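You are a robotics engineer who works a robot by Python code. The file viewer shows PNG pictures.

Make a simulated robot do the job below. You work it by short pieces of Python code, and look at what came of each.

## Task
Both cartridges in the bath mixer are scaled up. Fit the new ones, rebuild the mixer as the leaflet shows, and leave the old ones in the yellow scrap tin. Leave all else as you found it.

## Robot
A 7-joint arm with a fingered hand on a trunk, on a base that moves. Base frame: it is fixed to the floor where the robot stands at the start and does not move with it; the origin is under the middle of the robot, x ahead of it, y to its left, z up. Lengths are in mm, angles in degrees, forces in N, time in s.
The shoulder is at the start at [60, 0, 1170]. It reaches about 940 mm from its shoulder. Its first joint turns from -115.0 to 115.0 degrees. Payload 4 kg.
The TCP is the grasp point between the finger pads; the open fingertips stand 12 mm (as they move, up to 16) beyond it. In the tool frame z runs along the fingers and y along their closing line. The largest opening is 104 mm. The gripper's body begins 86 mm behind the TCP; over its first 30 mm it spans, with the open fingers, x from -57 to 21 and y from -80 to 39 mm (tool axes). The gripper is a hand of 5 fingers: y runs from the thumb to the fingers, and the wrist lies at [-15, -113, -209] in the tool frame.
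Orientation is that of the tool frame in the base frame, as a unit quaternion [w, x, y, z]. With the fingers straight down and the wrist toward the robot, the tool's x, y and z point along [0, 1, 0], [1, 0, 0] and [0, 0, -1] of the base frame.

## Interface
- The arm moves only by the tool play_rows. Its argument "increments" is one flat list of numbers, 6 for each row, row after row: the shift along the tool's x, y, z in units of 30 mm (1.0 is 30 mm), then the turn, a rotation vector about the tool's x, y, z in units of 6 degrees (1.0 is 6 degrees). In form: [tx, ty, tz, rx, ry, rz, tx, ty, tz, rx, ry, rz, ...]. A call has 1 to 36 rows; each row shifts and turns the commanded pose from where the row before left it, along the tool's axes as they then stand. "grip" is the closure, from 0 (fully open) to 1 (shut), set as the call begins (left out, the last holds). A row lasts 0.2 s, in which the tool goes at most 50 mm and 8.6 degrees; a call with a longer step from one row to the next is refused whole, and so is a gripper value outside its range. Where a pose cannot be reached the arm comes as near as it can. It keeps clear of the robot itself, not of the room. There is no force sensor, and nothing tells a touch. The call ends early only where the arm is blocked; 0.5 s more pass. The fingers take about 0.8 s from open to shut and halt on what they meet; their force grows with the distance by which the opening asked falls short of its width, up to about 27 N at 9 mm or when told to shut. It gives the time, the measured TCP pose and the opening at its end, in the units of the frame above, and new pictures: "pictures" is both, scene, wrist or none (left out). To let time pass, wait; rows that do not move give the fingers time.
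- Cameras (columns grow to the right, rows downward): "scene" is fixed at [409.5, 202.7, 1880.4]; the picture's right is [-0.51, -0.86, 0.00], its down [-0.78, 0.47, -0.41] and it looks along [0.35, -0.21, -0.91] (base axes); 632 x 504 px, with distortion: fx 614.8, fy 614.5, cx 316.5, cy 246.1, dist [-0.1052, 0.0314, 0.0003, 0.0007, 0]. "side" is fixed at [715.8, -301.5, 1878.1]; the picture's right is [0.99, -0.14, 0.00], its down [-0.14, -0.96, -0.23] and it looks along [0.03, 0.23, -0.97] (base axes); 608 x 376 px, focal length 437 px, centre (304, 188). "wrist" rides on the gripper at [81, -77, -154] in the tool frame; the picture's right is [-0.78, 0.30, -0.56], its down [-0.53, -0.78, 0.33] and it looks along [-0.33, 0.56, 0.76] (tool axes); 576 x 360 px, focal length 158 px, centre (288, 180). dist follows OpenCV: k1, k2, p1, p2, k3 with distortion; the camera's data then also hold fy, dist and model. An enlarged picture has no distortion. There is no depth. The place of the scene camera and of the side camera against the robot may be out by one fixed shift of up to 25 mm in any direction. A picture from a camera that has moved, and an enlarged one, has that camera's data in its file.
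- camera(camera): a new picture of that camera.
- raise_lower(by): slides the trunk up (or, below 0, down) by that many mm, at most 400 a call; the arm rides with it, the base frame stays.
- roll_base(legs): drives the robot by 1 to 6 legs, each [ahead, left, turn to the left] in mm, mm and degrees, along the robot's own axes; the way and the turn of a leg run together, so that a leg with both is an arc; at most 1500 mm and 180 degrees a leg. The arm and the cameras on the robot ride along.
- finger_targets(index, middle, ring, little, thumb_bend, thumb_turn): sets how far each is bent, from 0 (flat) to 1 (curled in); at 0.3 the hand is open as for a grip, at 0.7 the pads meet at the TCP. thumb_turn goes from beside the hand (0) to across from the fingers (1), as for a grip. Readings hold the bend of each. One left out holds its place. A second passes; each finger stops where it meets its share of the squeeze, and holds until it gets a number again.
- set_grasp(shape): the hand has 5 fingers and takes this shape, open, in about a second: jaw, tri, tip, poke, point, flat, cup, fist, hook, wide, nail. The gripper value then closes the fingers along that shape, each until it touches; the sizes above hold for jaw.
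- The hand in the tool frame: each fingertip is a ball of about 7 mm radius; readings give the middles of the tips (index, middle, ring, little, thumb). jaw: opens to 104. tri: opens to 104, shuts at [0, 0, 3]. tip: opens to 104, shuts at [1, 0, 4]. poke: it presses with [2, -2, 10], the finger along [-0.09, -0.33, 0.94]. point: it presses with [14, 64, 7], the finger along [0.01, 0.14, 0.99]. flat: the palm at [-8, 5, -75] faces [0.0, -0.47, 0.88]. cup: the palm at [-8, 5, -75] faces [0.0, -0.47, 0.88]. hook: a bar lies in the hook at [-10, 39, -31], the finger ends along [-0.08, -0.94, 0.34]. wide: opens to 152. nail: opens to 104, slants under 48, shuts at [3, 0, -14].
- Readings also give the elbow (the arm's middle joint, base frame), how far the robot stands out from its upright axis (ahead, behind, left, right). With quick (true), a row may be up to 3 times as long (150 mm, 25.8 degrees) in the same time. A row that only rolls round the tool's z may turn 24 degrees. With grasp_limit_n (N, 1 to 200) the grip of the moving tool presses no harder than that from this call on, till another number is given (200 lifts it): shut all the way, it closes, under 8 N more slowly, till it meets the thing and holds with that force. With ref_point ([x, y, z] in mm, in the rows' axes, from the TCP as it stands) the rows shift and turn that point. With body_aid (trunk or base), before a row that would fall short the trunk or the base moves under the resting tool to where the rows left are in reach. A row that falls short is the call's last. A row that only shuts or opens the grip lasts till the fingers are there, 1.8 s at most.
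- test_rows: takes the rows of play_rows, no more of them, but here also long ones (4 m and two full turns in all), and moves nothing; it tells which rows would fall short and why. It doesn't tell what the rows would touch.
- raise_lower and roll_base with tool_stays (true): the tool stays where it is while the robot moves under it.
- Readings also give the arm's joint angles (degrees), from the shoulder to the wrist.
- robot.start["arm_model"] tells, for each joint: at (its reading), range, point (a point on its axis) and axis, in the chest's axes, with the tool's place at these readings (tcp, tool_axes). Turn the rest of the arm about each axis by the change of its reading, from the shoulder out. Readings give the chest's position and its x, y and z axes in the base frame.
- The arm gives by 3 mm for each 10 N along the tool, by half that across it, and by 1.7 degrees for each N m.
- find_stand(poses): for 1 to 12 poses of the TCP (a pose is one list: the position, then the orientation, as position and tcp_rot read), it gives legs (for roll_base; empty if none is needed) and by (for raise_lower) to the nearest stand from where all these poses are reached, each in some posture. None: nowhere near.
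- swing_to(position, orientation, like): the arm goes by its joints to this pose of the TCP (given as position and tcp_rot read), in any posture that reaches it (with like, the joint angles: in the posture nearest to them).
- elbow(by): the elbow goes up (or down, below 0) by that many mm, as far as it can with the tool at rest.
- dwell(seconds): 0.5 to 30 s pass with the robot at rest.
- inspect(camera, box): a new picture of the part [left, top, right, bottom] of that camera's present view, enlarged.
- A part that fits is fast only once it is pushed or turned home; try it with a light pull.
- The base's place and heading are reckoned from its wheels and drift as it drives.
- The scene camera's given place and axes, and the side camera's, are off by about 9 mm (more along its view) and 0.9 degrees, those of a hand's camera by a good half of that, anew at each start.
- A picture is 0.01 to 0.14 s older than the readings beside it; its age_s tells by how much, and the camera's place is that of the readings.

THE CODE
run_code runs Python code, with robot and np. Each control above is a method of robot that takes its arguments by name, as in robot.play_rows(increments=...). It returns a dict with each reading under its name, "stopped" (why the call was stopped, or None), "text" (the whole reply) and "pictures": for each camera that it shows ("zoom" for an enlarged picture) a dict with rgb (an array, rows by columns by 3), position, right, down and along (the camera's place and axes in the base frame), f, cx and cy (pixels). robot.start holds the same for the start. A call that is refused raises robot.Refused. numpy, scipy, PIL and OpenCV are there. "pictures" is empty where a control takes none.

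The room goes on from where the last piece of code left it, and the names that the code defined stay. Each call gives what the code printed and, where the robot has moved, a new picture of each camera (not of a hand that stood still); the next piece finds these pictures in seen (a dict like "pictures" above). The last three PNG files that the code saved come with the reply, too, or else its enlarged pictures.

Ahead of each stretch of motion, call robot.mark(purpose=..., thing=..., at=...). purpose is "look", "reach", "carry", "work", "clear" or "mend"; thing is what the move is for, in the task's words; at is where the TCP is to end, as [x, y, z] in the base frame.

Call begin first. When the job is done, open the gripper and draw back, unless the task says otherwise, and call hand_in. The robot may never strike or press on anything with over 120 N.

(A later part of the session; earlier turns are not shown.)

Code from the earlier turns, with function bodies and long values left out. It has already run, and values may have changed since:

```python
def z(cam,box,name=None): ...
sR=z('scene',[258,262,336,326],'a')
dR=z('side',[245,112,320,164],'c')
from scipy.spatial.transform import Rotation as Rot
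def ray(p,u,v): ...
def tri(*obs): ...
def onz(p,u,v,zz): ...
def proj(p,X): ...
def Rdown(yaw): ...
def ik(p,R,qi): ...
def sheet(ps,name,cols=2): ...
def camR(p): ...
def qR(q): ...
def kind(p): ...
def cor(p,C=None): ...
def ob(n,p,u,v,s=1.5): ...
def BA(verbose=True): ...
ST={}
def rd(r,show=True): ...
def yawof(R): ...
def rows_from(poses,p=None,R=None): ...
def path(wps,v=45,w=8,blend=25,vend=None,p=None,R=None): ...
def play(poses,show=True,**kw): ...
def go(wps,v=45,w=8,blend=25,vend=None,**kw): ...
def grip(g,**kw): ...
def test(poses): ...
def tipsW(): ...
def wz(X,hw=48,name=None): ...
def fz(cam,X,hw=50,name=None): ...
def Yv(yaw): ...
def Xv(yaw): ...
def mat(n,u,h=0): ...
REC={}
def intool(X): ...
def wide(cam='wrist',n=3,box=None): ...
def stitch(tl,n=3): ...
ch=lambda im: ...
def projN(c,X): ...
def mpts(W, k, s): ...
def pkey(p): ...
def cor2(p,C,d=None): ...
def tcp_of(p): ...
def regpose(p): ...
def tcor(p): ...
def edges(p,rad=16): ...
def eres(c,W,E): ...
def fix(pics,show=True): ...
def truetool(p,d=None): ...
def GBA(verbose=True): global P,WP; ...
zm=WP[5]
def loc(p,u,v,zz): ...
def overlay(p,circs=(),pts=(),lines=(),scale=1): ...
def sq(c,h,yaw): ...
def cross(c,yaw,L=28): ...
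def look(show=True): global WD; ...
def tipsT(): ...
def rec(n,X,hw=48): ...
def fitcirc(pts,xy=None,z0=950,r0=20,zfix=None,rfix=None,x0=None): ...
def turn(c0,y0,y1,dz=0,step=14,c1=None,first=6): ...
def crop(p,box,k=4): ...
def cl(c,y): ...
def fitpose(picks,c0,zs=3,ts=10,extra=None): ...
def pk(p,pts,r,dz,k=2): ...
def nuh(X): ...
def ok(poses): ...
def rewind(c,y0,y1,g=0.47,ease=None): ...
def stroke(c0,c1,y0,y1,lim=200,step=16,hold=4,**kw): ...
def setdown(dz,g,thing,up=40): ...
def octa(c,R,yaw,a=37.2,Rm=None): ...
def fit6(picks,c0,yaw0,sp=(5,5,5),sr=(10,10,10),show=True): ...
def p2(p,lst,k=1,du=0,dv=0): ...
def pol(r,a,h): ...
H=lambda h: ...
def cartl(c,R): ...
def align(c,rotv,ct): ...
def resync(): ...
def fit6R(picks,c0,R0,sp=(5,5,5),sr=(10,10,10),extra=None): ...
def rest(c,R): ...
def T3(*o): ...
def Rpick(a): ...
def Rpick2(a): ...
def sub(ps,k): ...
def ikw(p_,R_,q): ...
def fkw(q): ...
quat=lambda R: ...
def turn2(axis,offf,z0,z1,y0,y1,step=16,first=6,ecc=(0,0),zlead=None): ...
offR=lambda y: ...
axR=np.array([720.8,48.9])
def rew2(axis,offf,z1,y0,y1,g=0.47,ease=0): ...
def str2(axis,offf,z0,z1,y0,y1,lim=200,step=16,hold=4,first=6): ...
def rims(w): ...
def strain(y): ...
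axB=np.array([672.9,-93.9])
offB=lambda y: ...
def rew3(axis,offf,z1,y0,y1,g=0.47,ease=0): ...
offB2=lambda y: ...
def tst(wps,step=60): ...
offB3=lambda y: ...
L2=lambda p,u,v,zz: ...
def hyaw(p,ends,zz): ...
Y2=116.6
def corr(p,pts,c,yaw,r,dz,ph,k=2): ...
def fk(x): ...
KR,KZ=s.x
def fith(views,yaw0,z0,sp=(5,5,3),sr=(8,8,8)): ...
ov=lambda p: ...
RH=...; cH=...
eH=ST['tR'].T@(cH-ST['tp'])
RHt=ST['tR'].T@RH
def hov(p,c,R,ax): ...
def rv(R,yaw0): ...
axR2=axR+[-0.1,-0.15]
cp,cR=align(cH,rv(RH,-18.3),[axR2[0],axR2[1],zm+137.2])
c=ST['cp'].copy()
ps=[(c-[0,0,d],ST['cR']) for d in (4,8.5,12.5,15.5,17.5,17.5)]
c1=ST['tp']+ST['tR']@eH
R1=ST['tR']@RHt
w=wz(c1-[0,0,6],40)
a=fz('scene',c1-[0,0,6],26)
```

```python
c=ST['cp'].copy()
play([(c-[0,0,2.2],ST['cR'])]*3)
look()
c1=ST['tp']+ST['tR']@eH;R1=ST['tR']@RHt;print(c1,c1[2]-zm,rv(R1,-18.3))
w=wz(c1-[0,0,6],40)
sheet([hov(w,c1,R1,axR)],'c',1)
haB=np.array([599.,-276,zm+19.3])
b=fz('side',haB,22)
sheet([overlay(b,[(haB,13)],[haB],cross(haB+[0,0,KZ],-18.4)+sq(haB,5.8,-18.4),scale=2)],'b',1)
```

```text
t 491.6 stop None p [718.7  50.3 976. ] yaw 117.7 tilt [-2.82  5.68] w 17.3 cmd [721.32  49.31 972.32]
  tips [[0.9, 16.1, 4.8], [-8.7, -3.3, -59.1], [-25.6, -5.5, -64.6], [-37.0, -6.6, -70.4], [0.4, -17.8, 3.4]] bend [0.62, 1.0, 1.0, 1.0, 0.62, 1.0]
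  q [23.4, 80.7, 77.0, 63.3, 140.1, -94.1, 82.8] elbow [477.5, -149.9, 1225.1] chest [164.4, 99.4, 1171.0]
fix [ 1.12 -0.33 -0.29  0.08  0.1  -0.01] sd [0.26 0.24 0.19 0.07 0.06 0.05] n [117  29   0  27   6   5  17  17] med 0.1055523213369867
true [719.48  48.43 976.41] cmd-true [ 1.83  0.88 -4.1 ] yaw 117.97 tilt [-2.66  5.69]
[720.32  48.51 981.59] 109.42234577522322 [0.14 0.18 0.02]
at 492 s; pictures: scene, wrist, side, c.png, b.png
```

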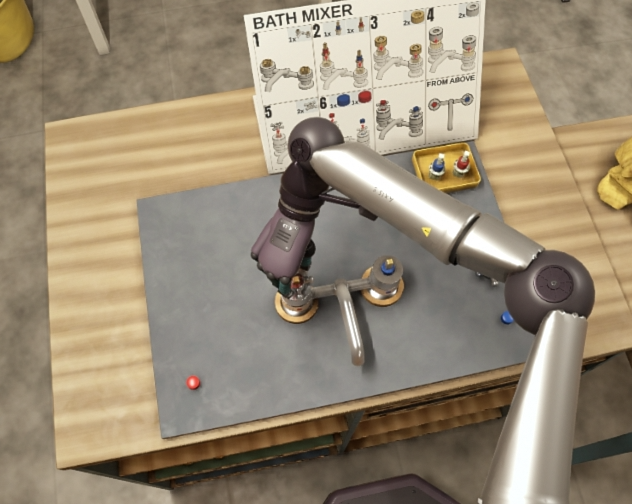

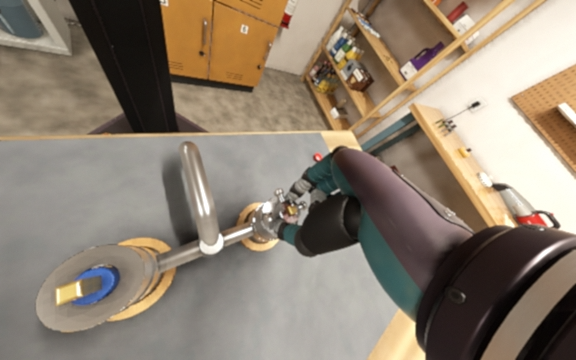

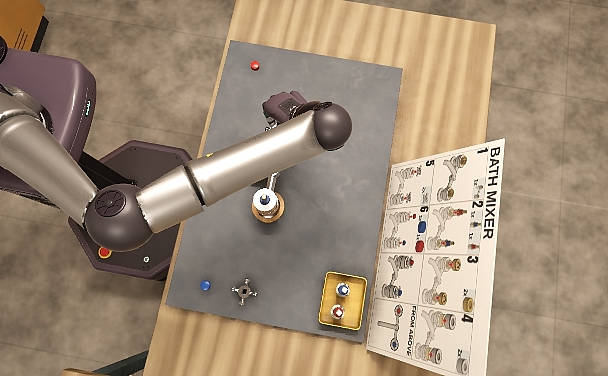

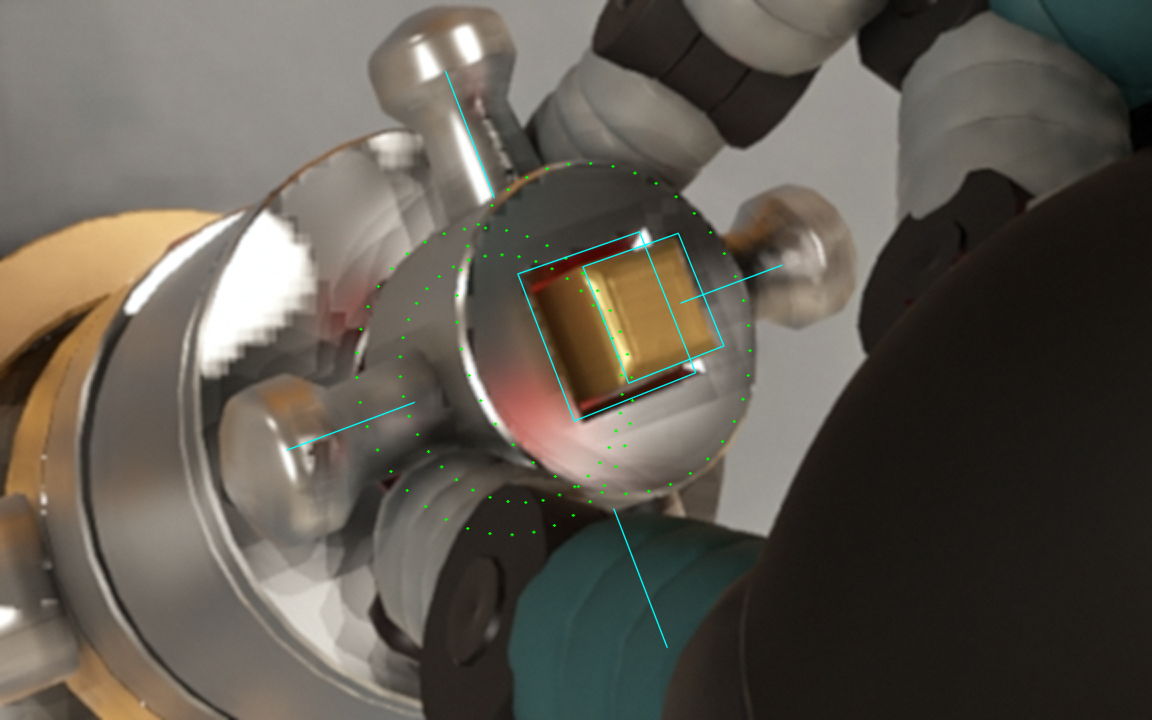

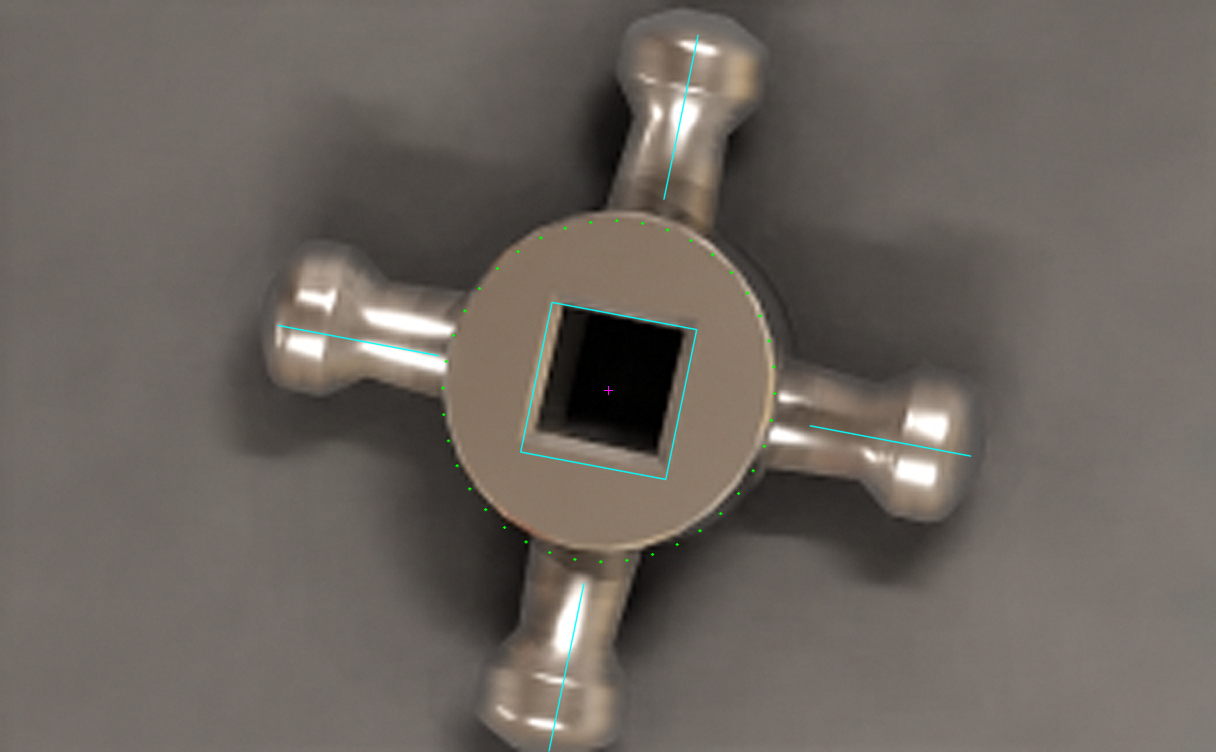

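```python
haB=L2(b,610,381,zm+19.3);print(haB,hyaw(b,[(692,68),(550,700),(322,318),(925,445)],zm+19.3+KZ))
robot.mark(purpose='clear',thing='red side handle',at=[721,49,1018])
c=ST['cp']+[0,0,4.0]
play([(c,ST['cR'])]*3,grip=0.55,show=False)
robot.mark(purpose='reach',thing='blue side handle',at=[haB[0],haB[1],zm+14])
tgt=np.array([haB[0],haB[1],zm+42])+[1.3,0,1]
ps=path([([c[0],c[1],1024],None),([630,-200,1018],Y2-.4),([tgt[0]+2,tgt[1]+5,960],Y2-.4),(tgt,Y2-.4)],v=42,w=8,blend=30)
ok(ps);play(ps)
look()
w=wz(haB,40)
sheet([overlay(w,[(haB,13)],[haB],cross(haB+[0,0,KZ],-18.4)+sq(haB,5.8,-18.4),scale=2)],'a',1)
a=fz('scene',np.r_[axR,zm+95],34);b2=fz('side',np.r_[axR,zm+95],28)
sheet([a,b2,sR,dR],'b',2)
```

```text
[ 599.24 -275.36  891.46] (array([ 599.  , -275.38,  882.35]), array([-19.3, -19.6]))
t 496.6 stop None p [ 602.9 -276.   914.5] yaw 116.1 tilt [0.09 0.14] w 46.2 cmd [ 600.54 -275.36  915.16]
  tips [[0.5, 31.0, 4.0], [-8.8, -4.0, -46.7], [-25.1, -6.9, -55.3], [-36.6, -7.6, -61.9], [0.3, -32.0, 2.9]] bend [0.51, 0.93, 0.95, 0.96, 0.52, 1.0]
  q [50.9, 86.8, 73.2, 49.9, 128.6, -106.7, 44.1] elbow [344.1, -247.4, 1190.8] chest [164.9, 98.5, 1171.4]
fix [-0.68 -1.76 -0.55 -0.08  0.05 -0.05] sd [0.95 0.45 0.75 0.05 0.19 0.06] n [114   4 105  44   0   0   0   0] med 0.14366548397969936
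true [ 600.37 -277.14  915.69] cmd-true [ 0.17  1.79 -0.52] yaw 116.33 tilt [0.05 0.05]
at 497 s; pictures: scene, wrist, side, a.png, b.png
```

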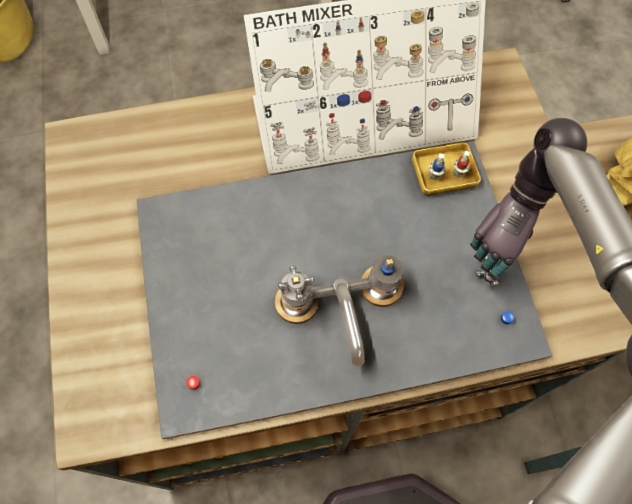

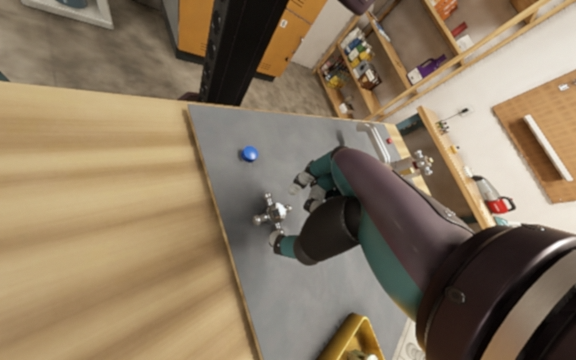

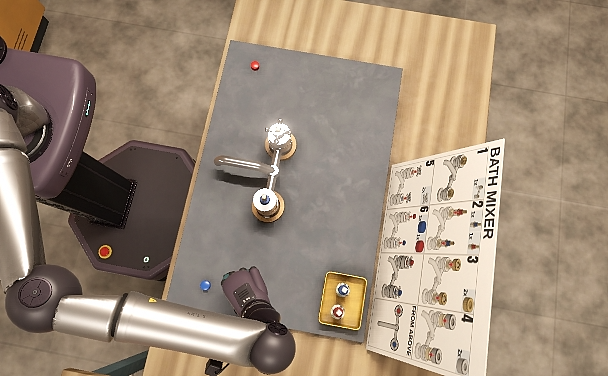

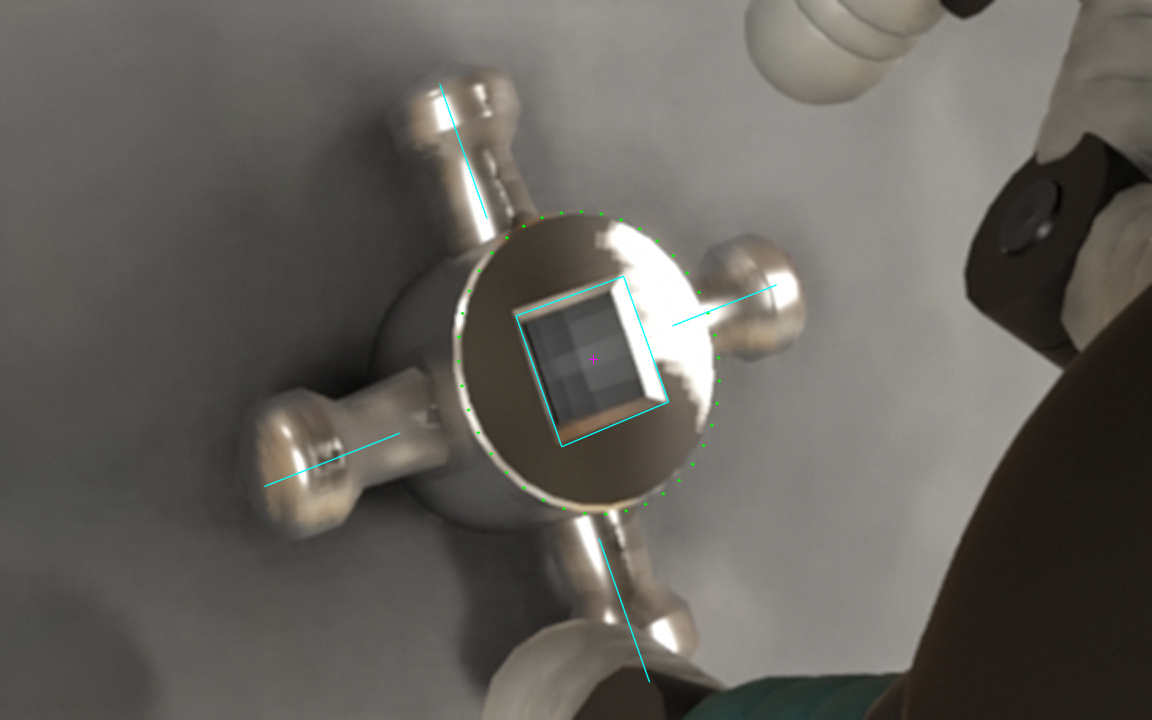

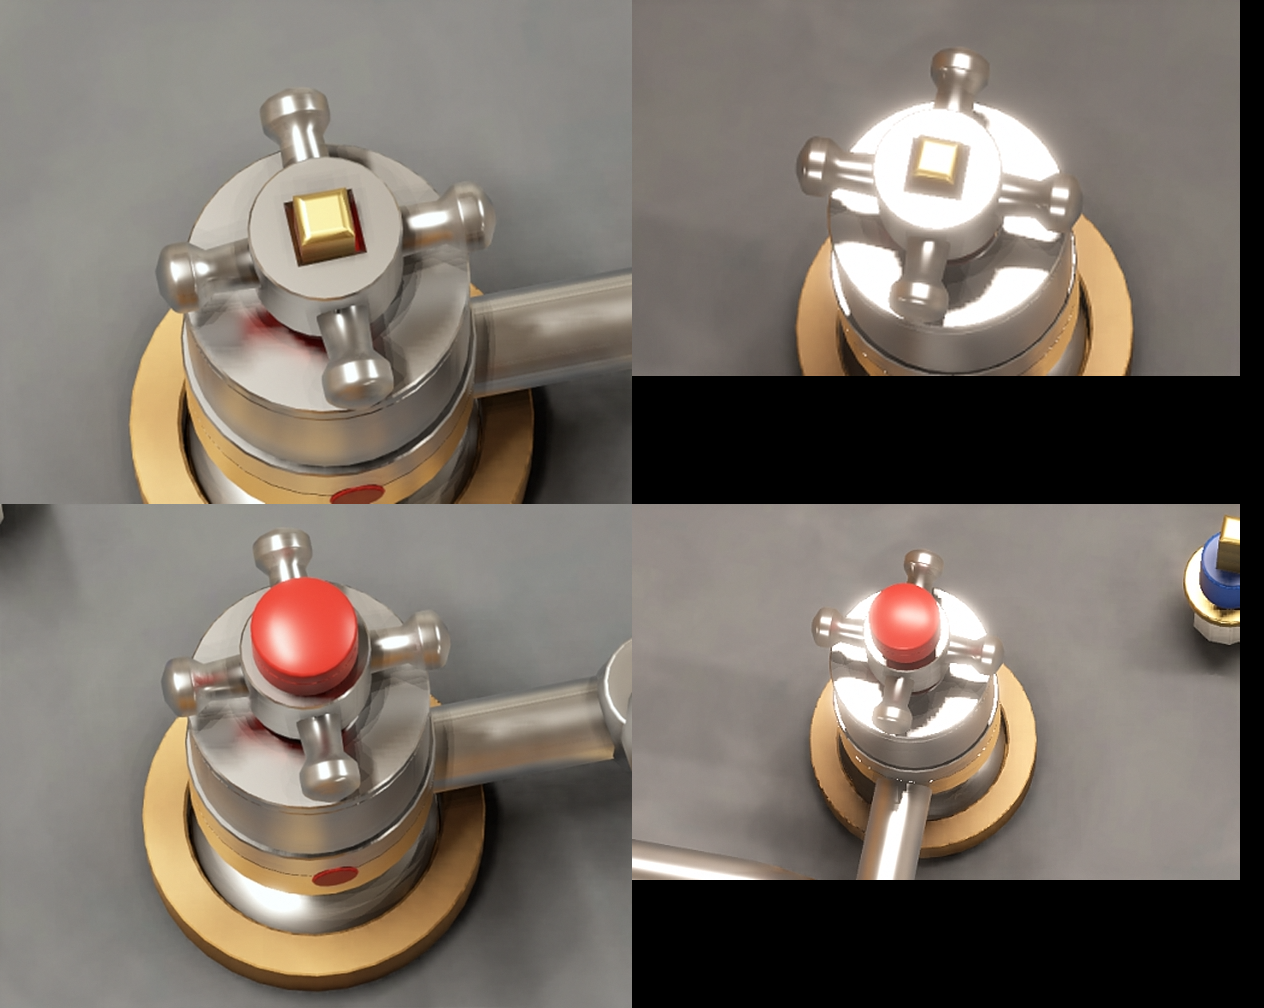

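```python
off=ST['cp']-ST['tp']
hb=L2(w,590,359,zm+19.3);print(hb)
gp=np.r_[hb[:2],zm+14.3]+off
ps=path([(np.r_[gp[:2],gp[2]+16],115.4),(gp,115.4)],v=12,blend=5,vend=8);ok(ps);play(ps,show=False)
look()
w0=wz(haB,40)
d=ST['tR'].T@(haB-ST['tp']);print('hub in tool',d)
sheet([overlay(w0,[(haB,13)],[haB],cross(haB+[0,0,KZ],-19.4)+sq(haB,5.8,-19.4),scale=2)],'b',1)
assert abs(d[0])<1.3
play([(ST['cp'],ST['cR'])]*4,grip=1.0,grasp_limit_n=7)
play([(ST['cp'],ST['cR'])]*2,grip=1.0,grasp_limit_n=18)
look()
w=wz(haB,40)
sheet([overlay(w,[(haB,13)],[haB],cross(haB+[0,0,KZ],-19.4)+sq(haB,5.8,-19.4),scale=2)],'a',1)
```

```text
[ 599.12 -275.57  891.46]
fix [-0.36  0.07 -0.02  0.04  0.06 -0.04] sd [1.28 0.71 0.98 0.06 0.2  0.06] n [108   1  99  10   3   0   0   0] med 0.16034967225907173
true [ 599.03 -275.66  886.55] cmd-true [ 0.27  1.88 -0.61] yaw 115.84 tilt [0.13 0.2 ]
hub in tool [-0.31  0.2  -4.91]
t 500.2 stop None p [ 600.3 -273.8  886.4] yaw 115.7 tilt [0.2  0.16] w 17.3 cmd [ 599.3  -273.78  885.94]
  tips [[1.6, 15.0, 4.3], [-8.1, -3.3, -57.5], [-24.0, -6.1, -65.6], [-35.9, -7.1, -69.8], [0.0, -21.3, 3.0]] bend [0.63, 1.0, 1.0, 1.0, 0.61, 1.0]
  q [50.8, 89.3, 72.0, 49.7, 127.6, -104.3, 43.5] elbow [345.2, -246.5, 1175.2] chest [165.0, 98.5, 1171.4]
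t 500.9 stop None p [ 600.2 -274.   886.5] yaw 115.7 tilt [0.09 0.14] w 15.1 cmd [ 599.3  -273.78  885.94]
  tips [[0.1, 14.2, 3.8], [-8.0, -2.4, -57.9], [-24.7, -4.5, -65.3], [-37.9, -5.8, -70.0], [0.0, -19.5, 3.9]] bend [0.63, 1.0, 1.0, 1.0, 0.61, 1.0]
  q [50.8, 89.2, 72.0, 49.6, 127.6, -104.3, 43.5] elbow [345.2, -246.5, 1175.2] chest [165.0, 98.4, 1171.4]
fix [ 0.06 -0.16  0.49  0.01  0.09 -0.03] sd [1.23 0.67 0.94 0.06 0.19 0.06] n [109   4 100   5   4   0   0   0] med 0.1784710286193433
true [ 599.47 -275.96  886.88] cmd-true [-0.17  2.18 -0.94] yaw 115.86 tilt [0.11 0.22]
at 501 s; pictures: scene, wrist, side, b.png, a.png
```

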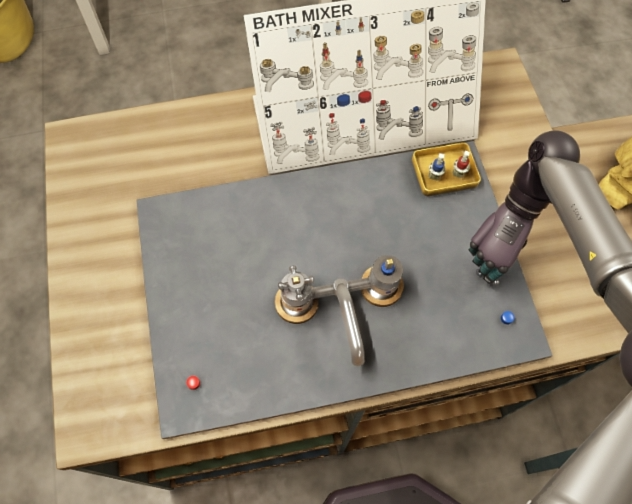

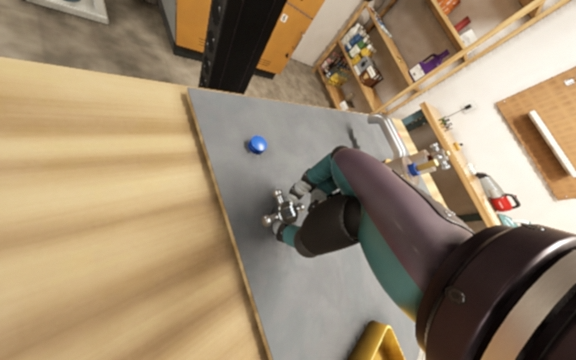

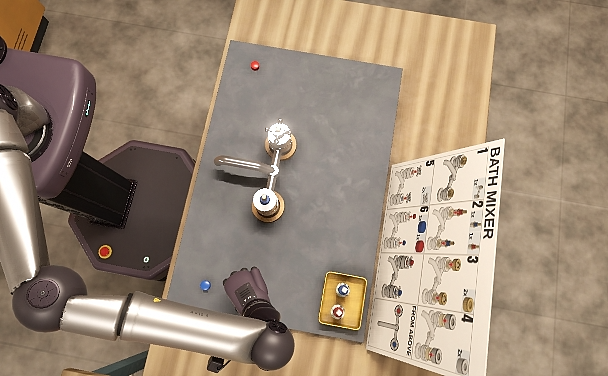

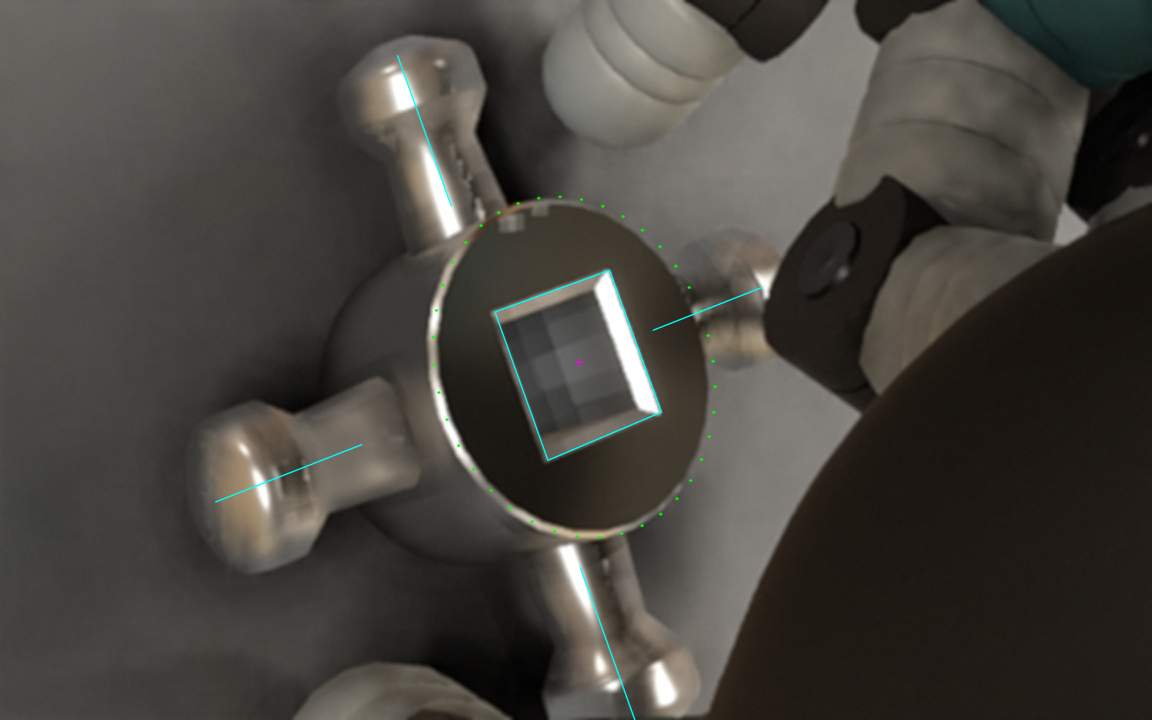

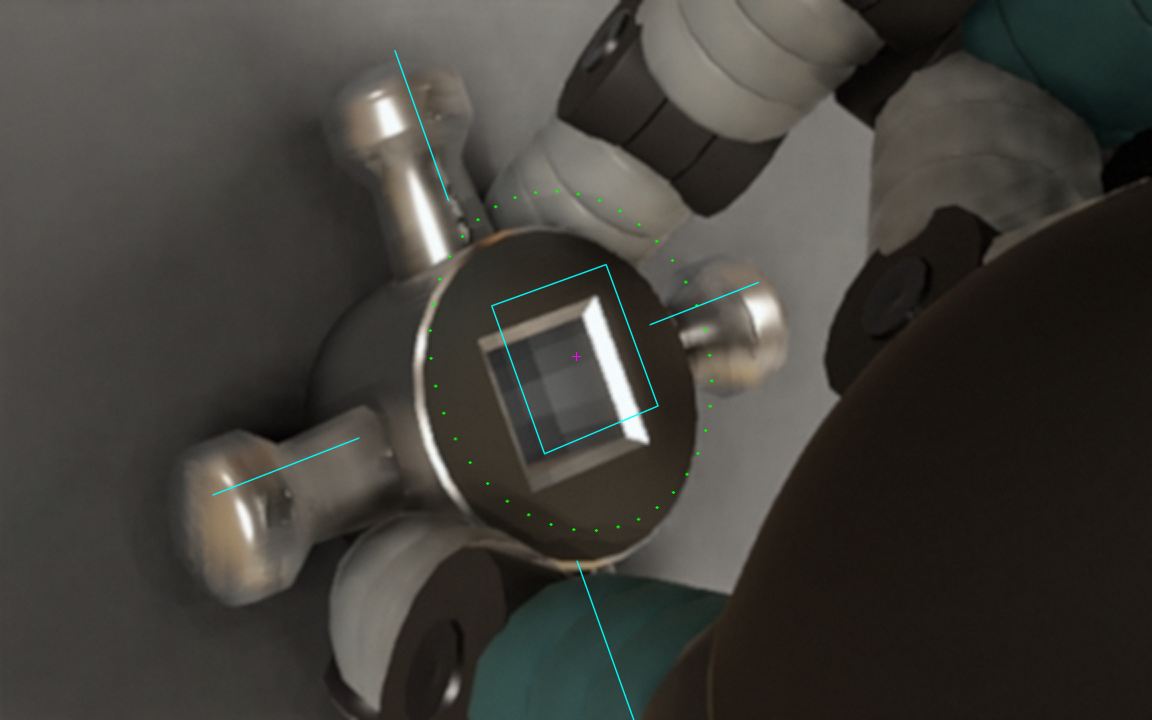

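```python
cH,RH=fith([(w,[(478,341),(597,296),(650,443),(532,493)],[(399,124),(244,517),(727,326)])],-19.4,zm+19.3,sp=(5,5,0.2),sr=(.5,.5,8))
eH=ST['tR'].T@(cH-ST['tp']);RHt=ST['tR'].T@RH
st=np.r_[axB,zm+115.5]
a=fz('scene',st-[0,0,12],18);b=fz('side',st-[0,0,12],16)
ov=lambda p:overlay(p,[(np.r_[axB,zm+92],10.2)],[],sq(st,4.5,-18.3)+sq(np.r_[axB,zm+92],4.5,-18.3))
sheet([ov(a),ov(b)],'a',2)
```

```text
centre [ 600.67 -278.08  891.56] h 19.4 in tool [-0.14 -2.41 -4.68] rot [ 0.67 -0.38 -0.08] sd [0.09 0.15 0.19 0.35 0.39 0.27] 
  res [ 0.9  0.4 -0.   1.2 -0.3 -0.7  0.5 -0.7  0.9  1.  -0.4 -0.5 -2.1 -0.4]
at 501 s; pictures: a.png
```

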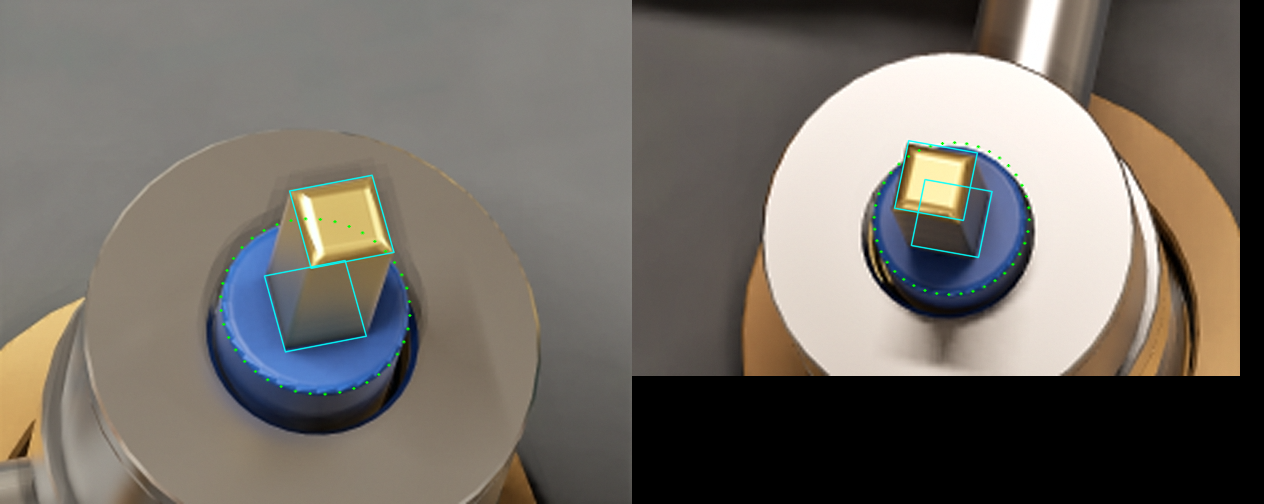

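```python
robot.mark(purpose='carry',thing='blue side handle',at=[axB[0],axB[1],zm+105])
cp,cR=align(cH,[0,0,rv(RH,-18.3)[2]],[axB[0],axB[1],zm+139.5])
cp=cp+[1.0,-1.5,0.9]
c=ST['cp'].copy()
ps=path([(c+[0,0,45],None),([cp[0]-26,cp[1]-66,1020],cR),(cp+[0,0,7],cR),(cp,cR)],v=30,w=6,blend=30,vend=7)
ok(ps);play(ps)
look()
c1=ST['tp']+ST['tR']@eH;R1=ST['tR']@RHt;print(c1,c1[2]-zm,rv(R1,-18.3))
w=wz(c1-[0,0,10],40);a=fz('scene',c1-[0,0,14],26)
sheet([hov(w,c1,R1,axB)],'a',1);sheet([hov(a,c1,R1,axB)],'b',1)
```

```text
t 503.6 stop None p [ 671.   -88.6 1006.4] yaw 116.7 tilt [-0.08  0.33] w 14.4 cmd [ 672.49  -91.13 1006.95]
  tips [[-0.5, 14.4, 5.4], [-8.4, -2.1, -59.3], [-25.5, -3.9, -66.0], [-37.5, -5.0, -69.9], [1.1, -19.9, 2.6]] bend [0.63, 1.0, 1.0, 1.0, 0.61, 1.0]
  q [42.3, 77.5, 79.9, 68.1, 139.9, -98.9, 70.5] elbow [386.3, -216.4, 1246.8] chest [166.6, 99.7, 1168.8]
fix [ 1.22 -0.33  0.8   0.07  0.19  0.07] sd [0.42 0.28 0.33 0.08 0.08 0.05] n [152  37   0  13   0   5   3  23] med 0.10542944846783525
true [ 671.11  -90.44 1007.53] cmd-true [ 1.38 -0.69 -0.58] yaw 116.92 tilt [-0.08  0.33]
[ 672.35  -92.52 1012.22] 140.05037171404865 [ 0.5  -0.25 -0.11]
at 504 s; pictures: scene, wrist, side, a.png, b.png
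```

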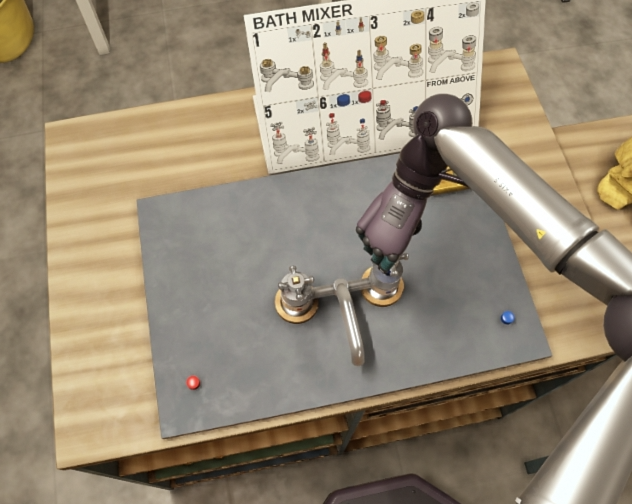

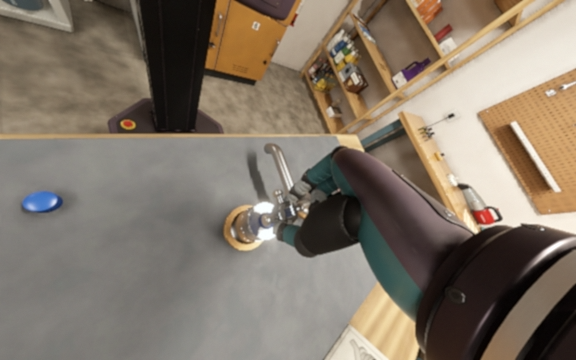

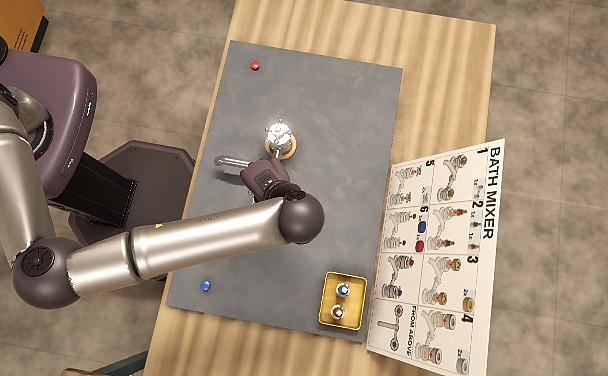

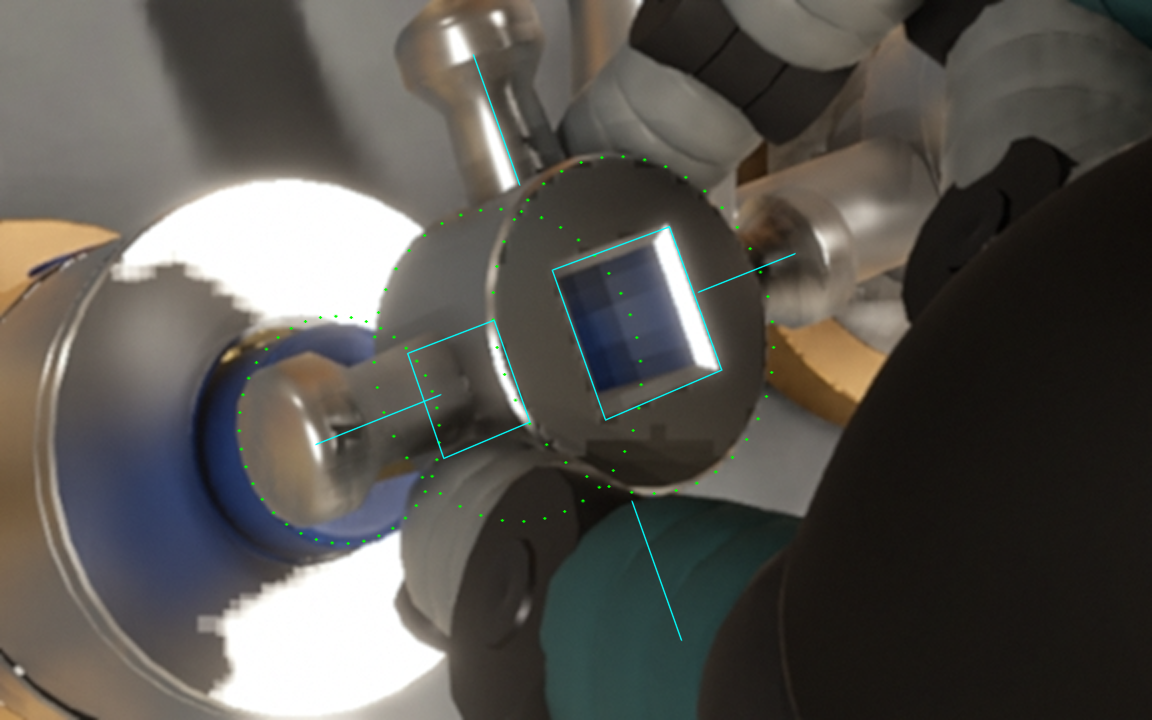

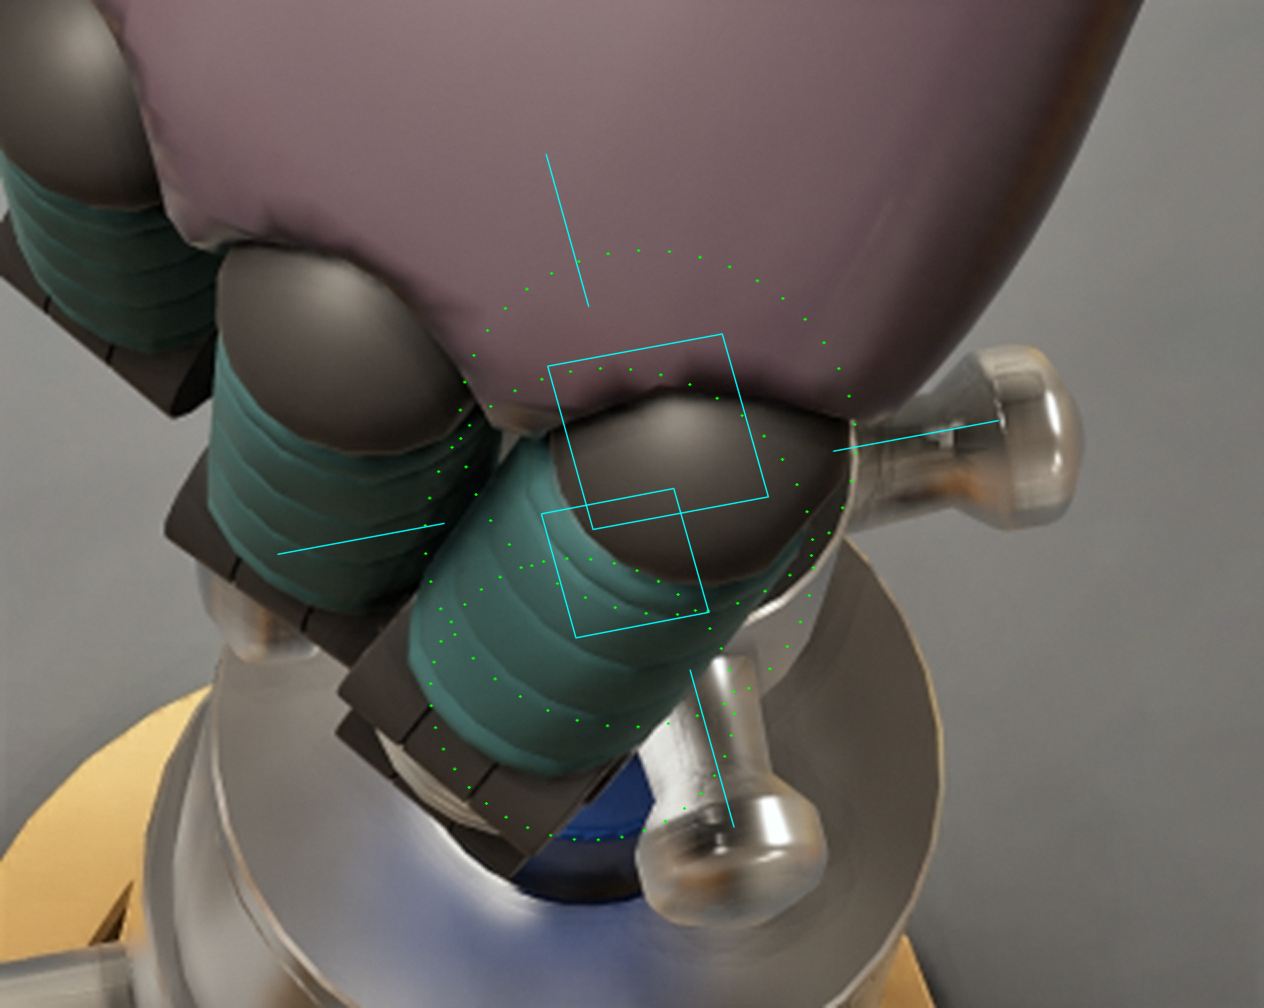

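```python
cH,RH=fith([(w,[(553,270),(669,226),(722,370),(606,421)],[(468,52),(311,438),(797,258)]),(a,[],[(1008,437),(731,850)])],-18.3,c1[2])
eH=ST['tR'].T@(cH-ST['tp']);RHt=ST['tR'].T@RH
print(fitcirc([(w,u/2,v/2) for u,v in [(285,179),(200,196),(130,250),(70,350),(53,440),(75,560),(150,660),(250,712),(330,714),(400,690),(400,215)]],zfix=zm+84.7,x0=axB))
print(fitcirc([(a,u/2,v/2) for u,v in [(880,570),(925,660),(942,760),(930,850),(900,930),(860,985),(215,760),(240,860),(300,950)]],zfix=zm+84.7,x0=axB))
sheet([hov(a,cH,RH,axB)],'b',1)
```

```text
centre [ 672.03  -92.41 1011.89] h 139.7 in tool [ 0.1  -2.17 -4.36] rot [ 0.1  -0.82 -1.21] sd [0.09 0.11 0.17 0.43 0.58 0.22] 
  res [-2.3 -2.8 -1.5 -0.9 -2.5 -1.2 -3.  -3.2  2.2  0.  -0.4 -1.3 -2.2 -0.6
 -3.5 -2.9 -2.1 -7.6]
(24.58, 84.7, array([672.88, -93.91]), array([ 0.16,  0.22, -0.2 , -0.2 ,  0.01,  0.18, -0.03,  0.04, -0.03,
       -0.02, -0.13]))
(24.64, 84.7, array([672.05, -94.2 ]), array([ 0.13, -0.04, -0.15, -0.21,  0.09,  0.23,  0.05,  0.07, -0.18]))
at 504 s; pictures: b.png
```

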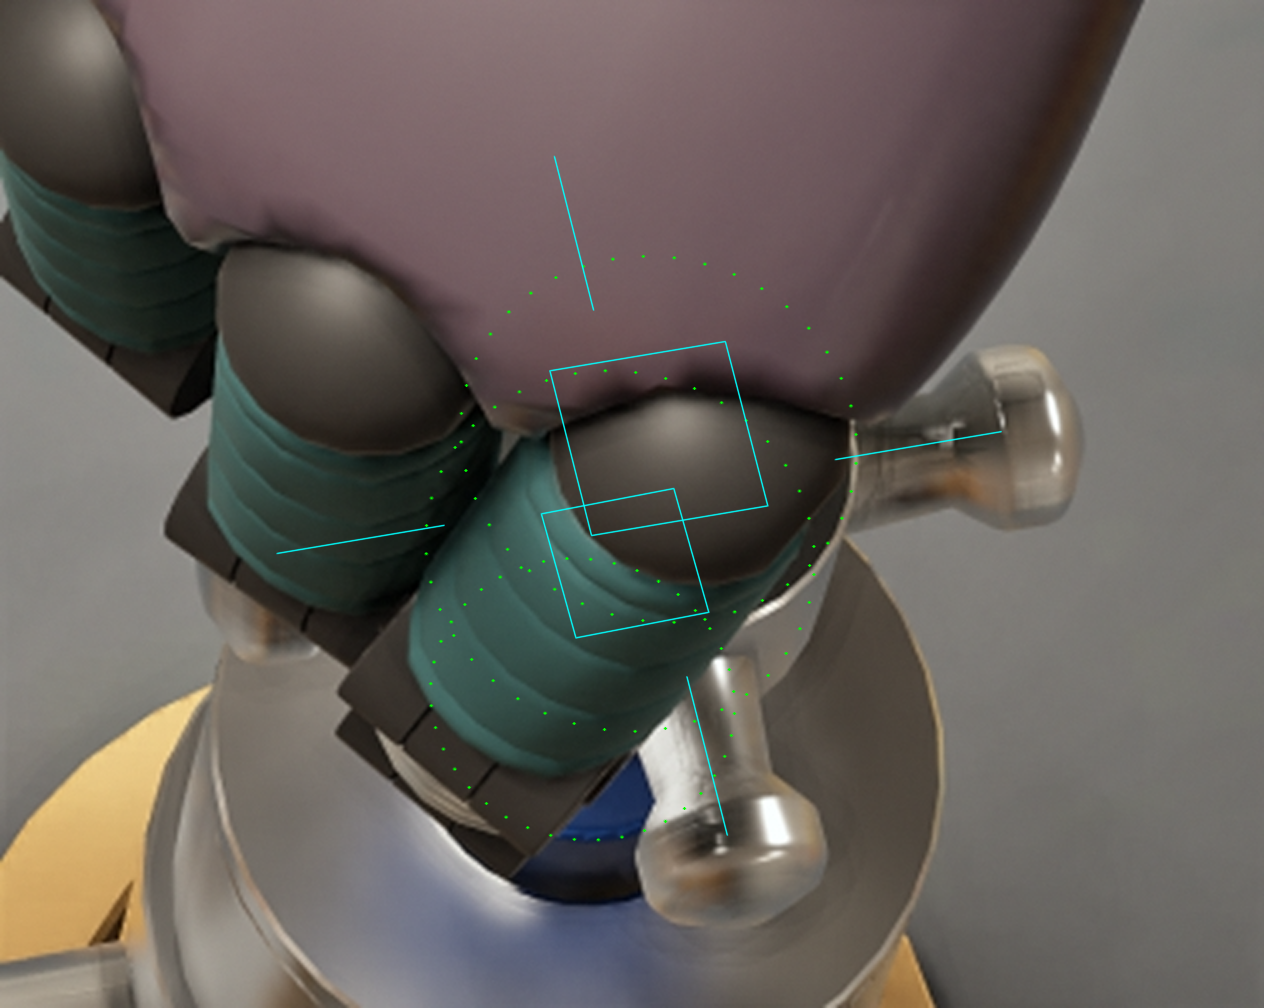

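```python
c=ST['cp']+[1.45,-1.15,-3.0]
R=Rot.from_euler('z',0.4,degrees=True).as_matrix()@ST['cR']
play([(c,R)]*3)
look()
eH=np.array([-0.05,-2.35,-4.6])
w=wz(ST['tp']-[0,0,6],40)
c1=ST['tp']+ST['tR']@eH;R1=ST['tR']@RHt;print(c1,c1[2]-zm,rv(R1,-18.3))
a=fz('scene',c1-[0,0,14],26)
sheet([overlay(w,[(np.r_[672.05,-94.2,zm+84.7],24.6)],scale=2)],'a',1)
sheet([hov(a,np.r_[axB,c1[2]],np.array(Rot.from_euler('z',-18.3,degrees=True).as_matrix()),axB)],'b',1)
```

```text
t 504.3 stop None p [ 674.1  -91.1 1002.6] yaw 117.2 tilt [-0.08  0.33] w 14.4 cmd [ 673.94  -92.28 1003.95]
  tips [[-0.5, 14.4, 5.4], [-8.4, -2.1, -59.3], [-25.5, -3.9, -66.0], [-37.5, -5.0, -69.9], [1.1, -19.9, 2.6]] bend [0.63, 1.0, 1.0, 1.0, 0.61, 1.0]
  q [41.8, 77.9, 79.6, 67.3, 139.6, -99.2, 69.7] elbow [391.2, -216.4, 1242.9] chest [166.7, 99.7, 1168.8]
fix [-0.14 -1.22  1.23  0.04  0.19  0.15] sd [0.41 0.28 0.32 0.08 0.08 0.05] n [152  36   0  12   0   6   3  23] med 0.11262227023065206
true [ 672.97  -91.56 1004.26] cmd-true [ 0.96 -0.72 -0.31] yaw 117.41 tilt [0.01 0.35]
[ 674.13  -93.63 1008.85] 136.68937018340375 [ 0.19 -0.8  -0.73]
at 504 s; pictures: scene, wrist, side, a.png, b.png
```

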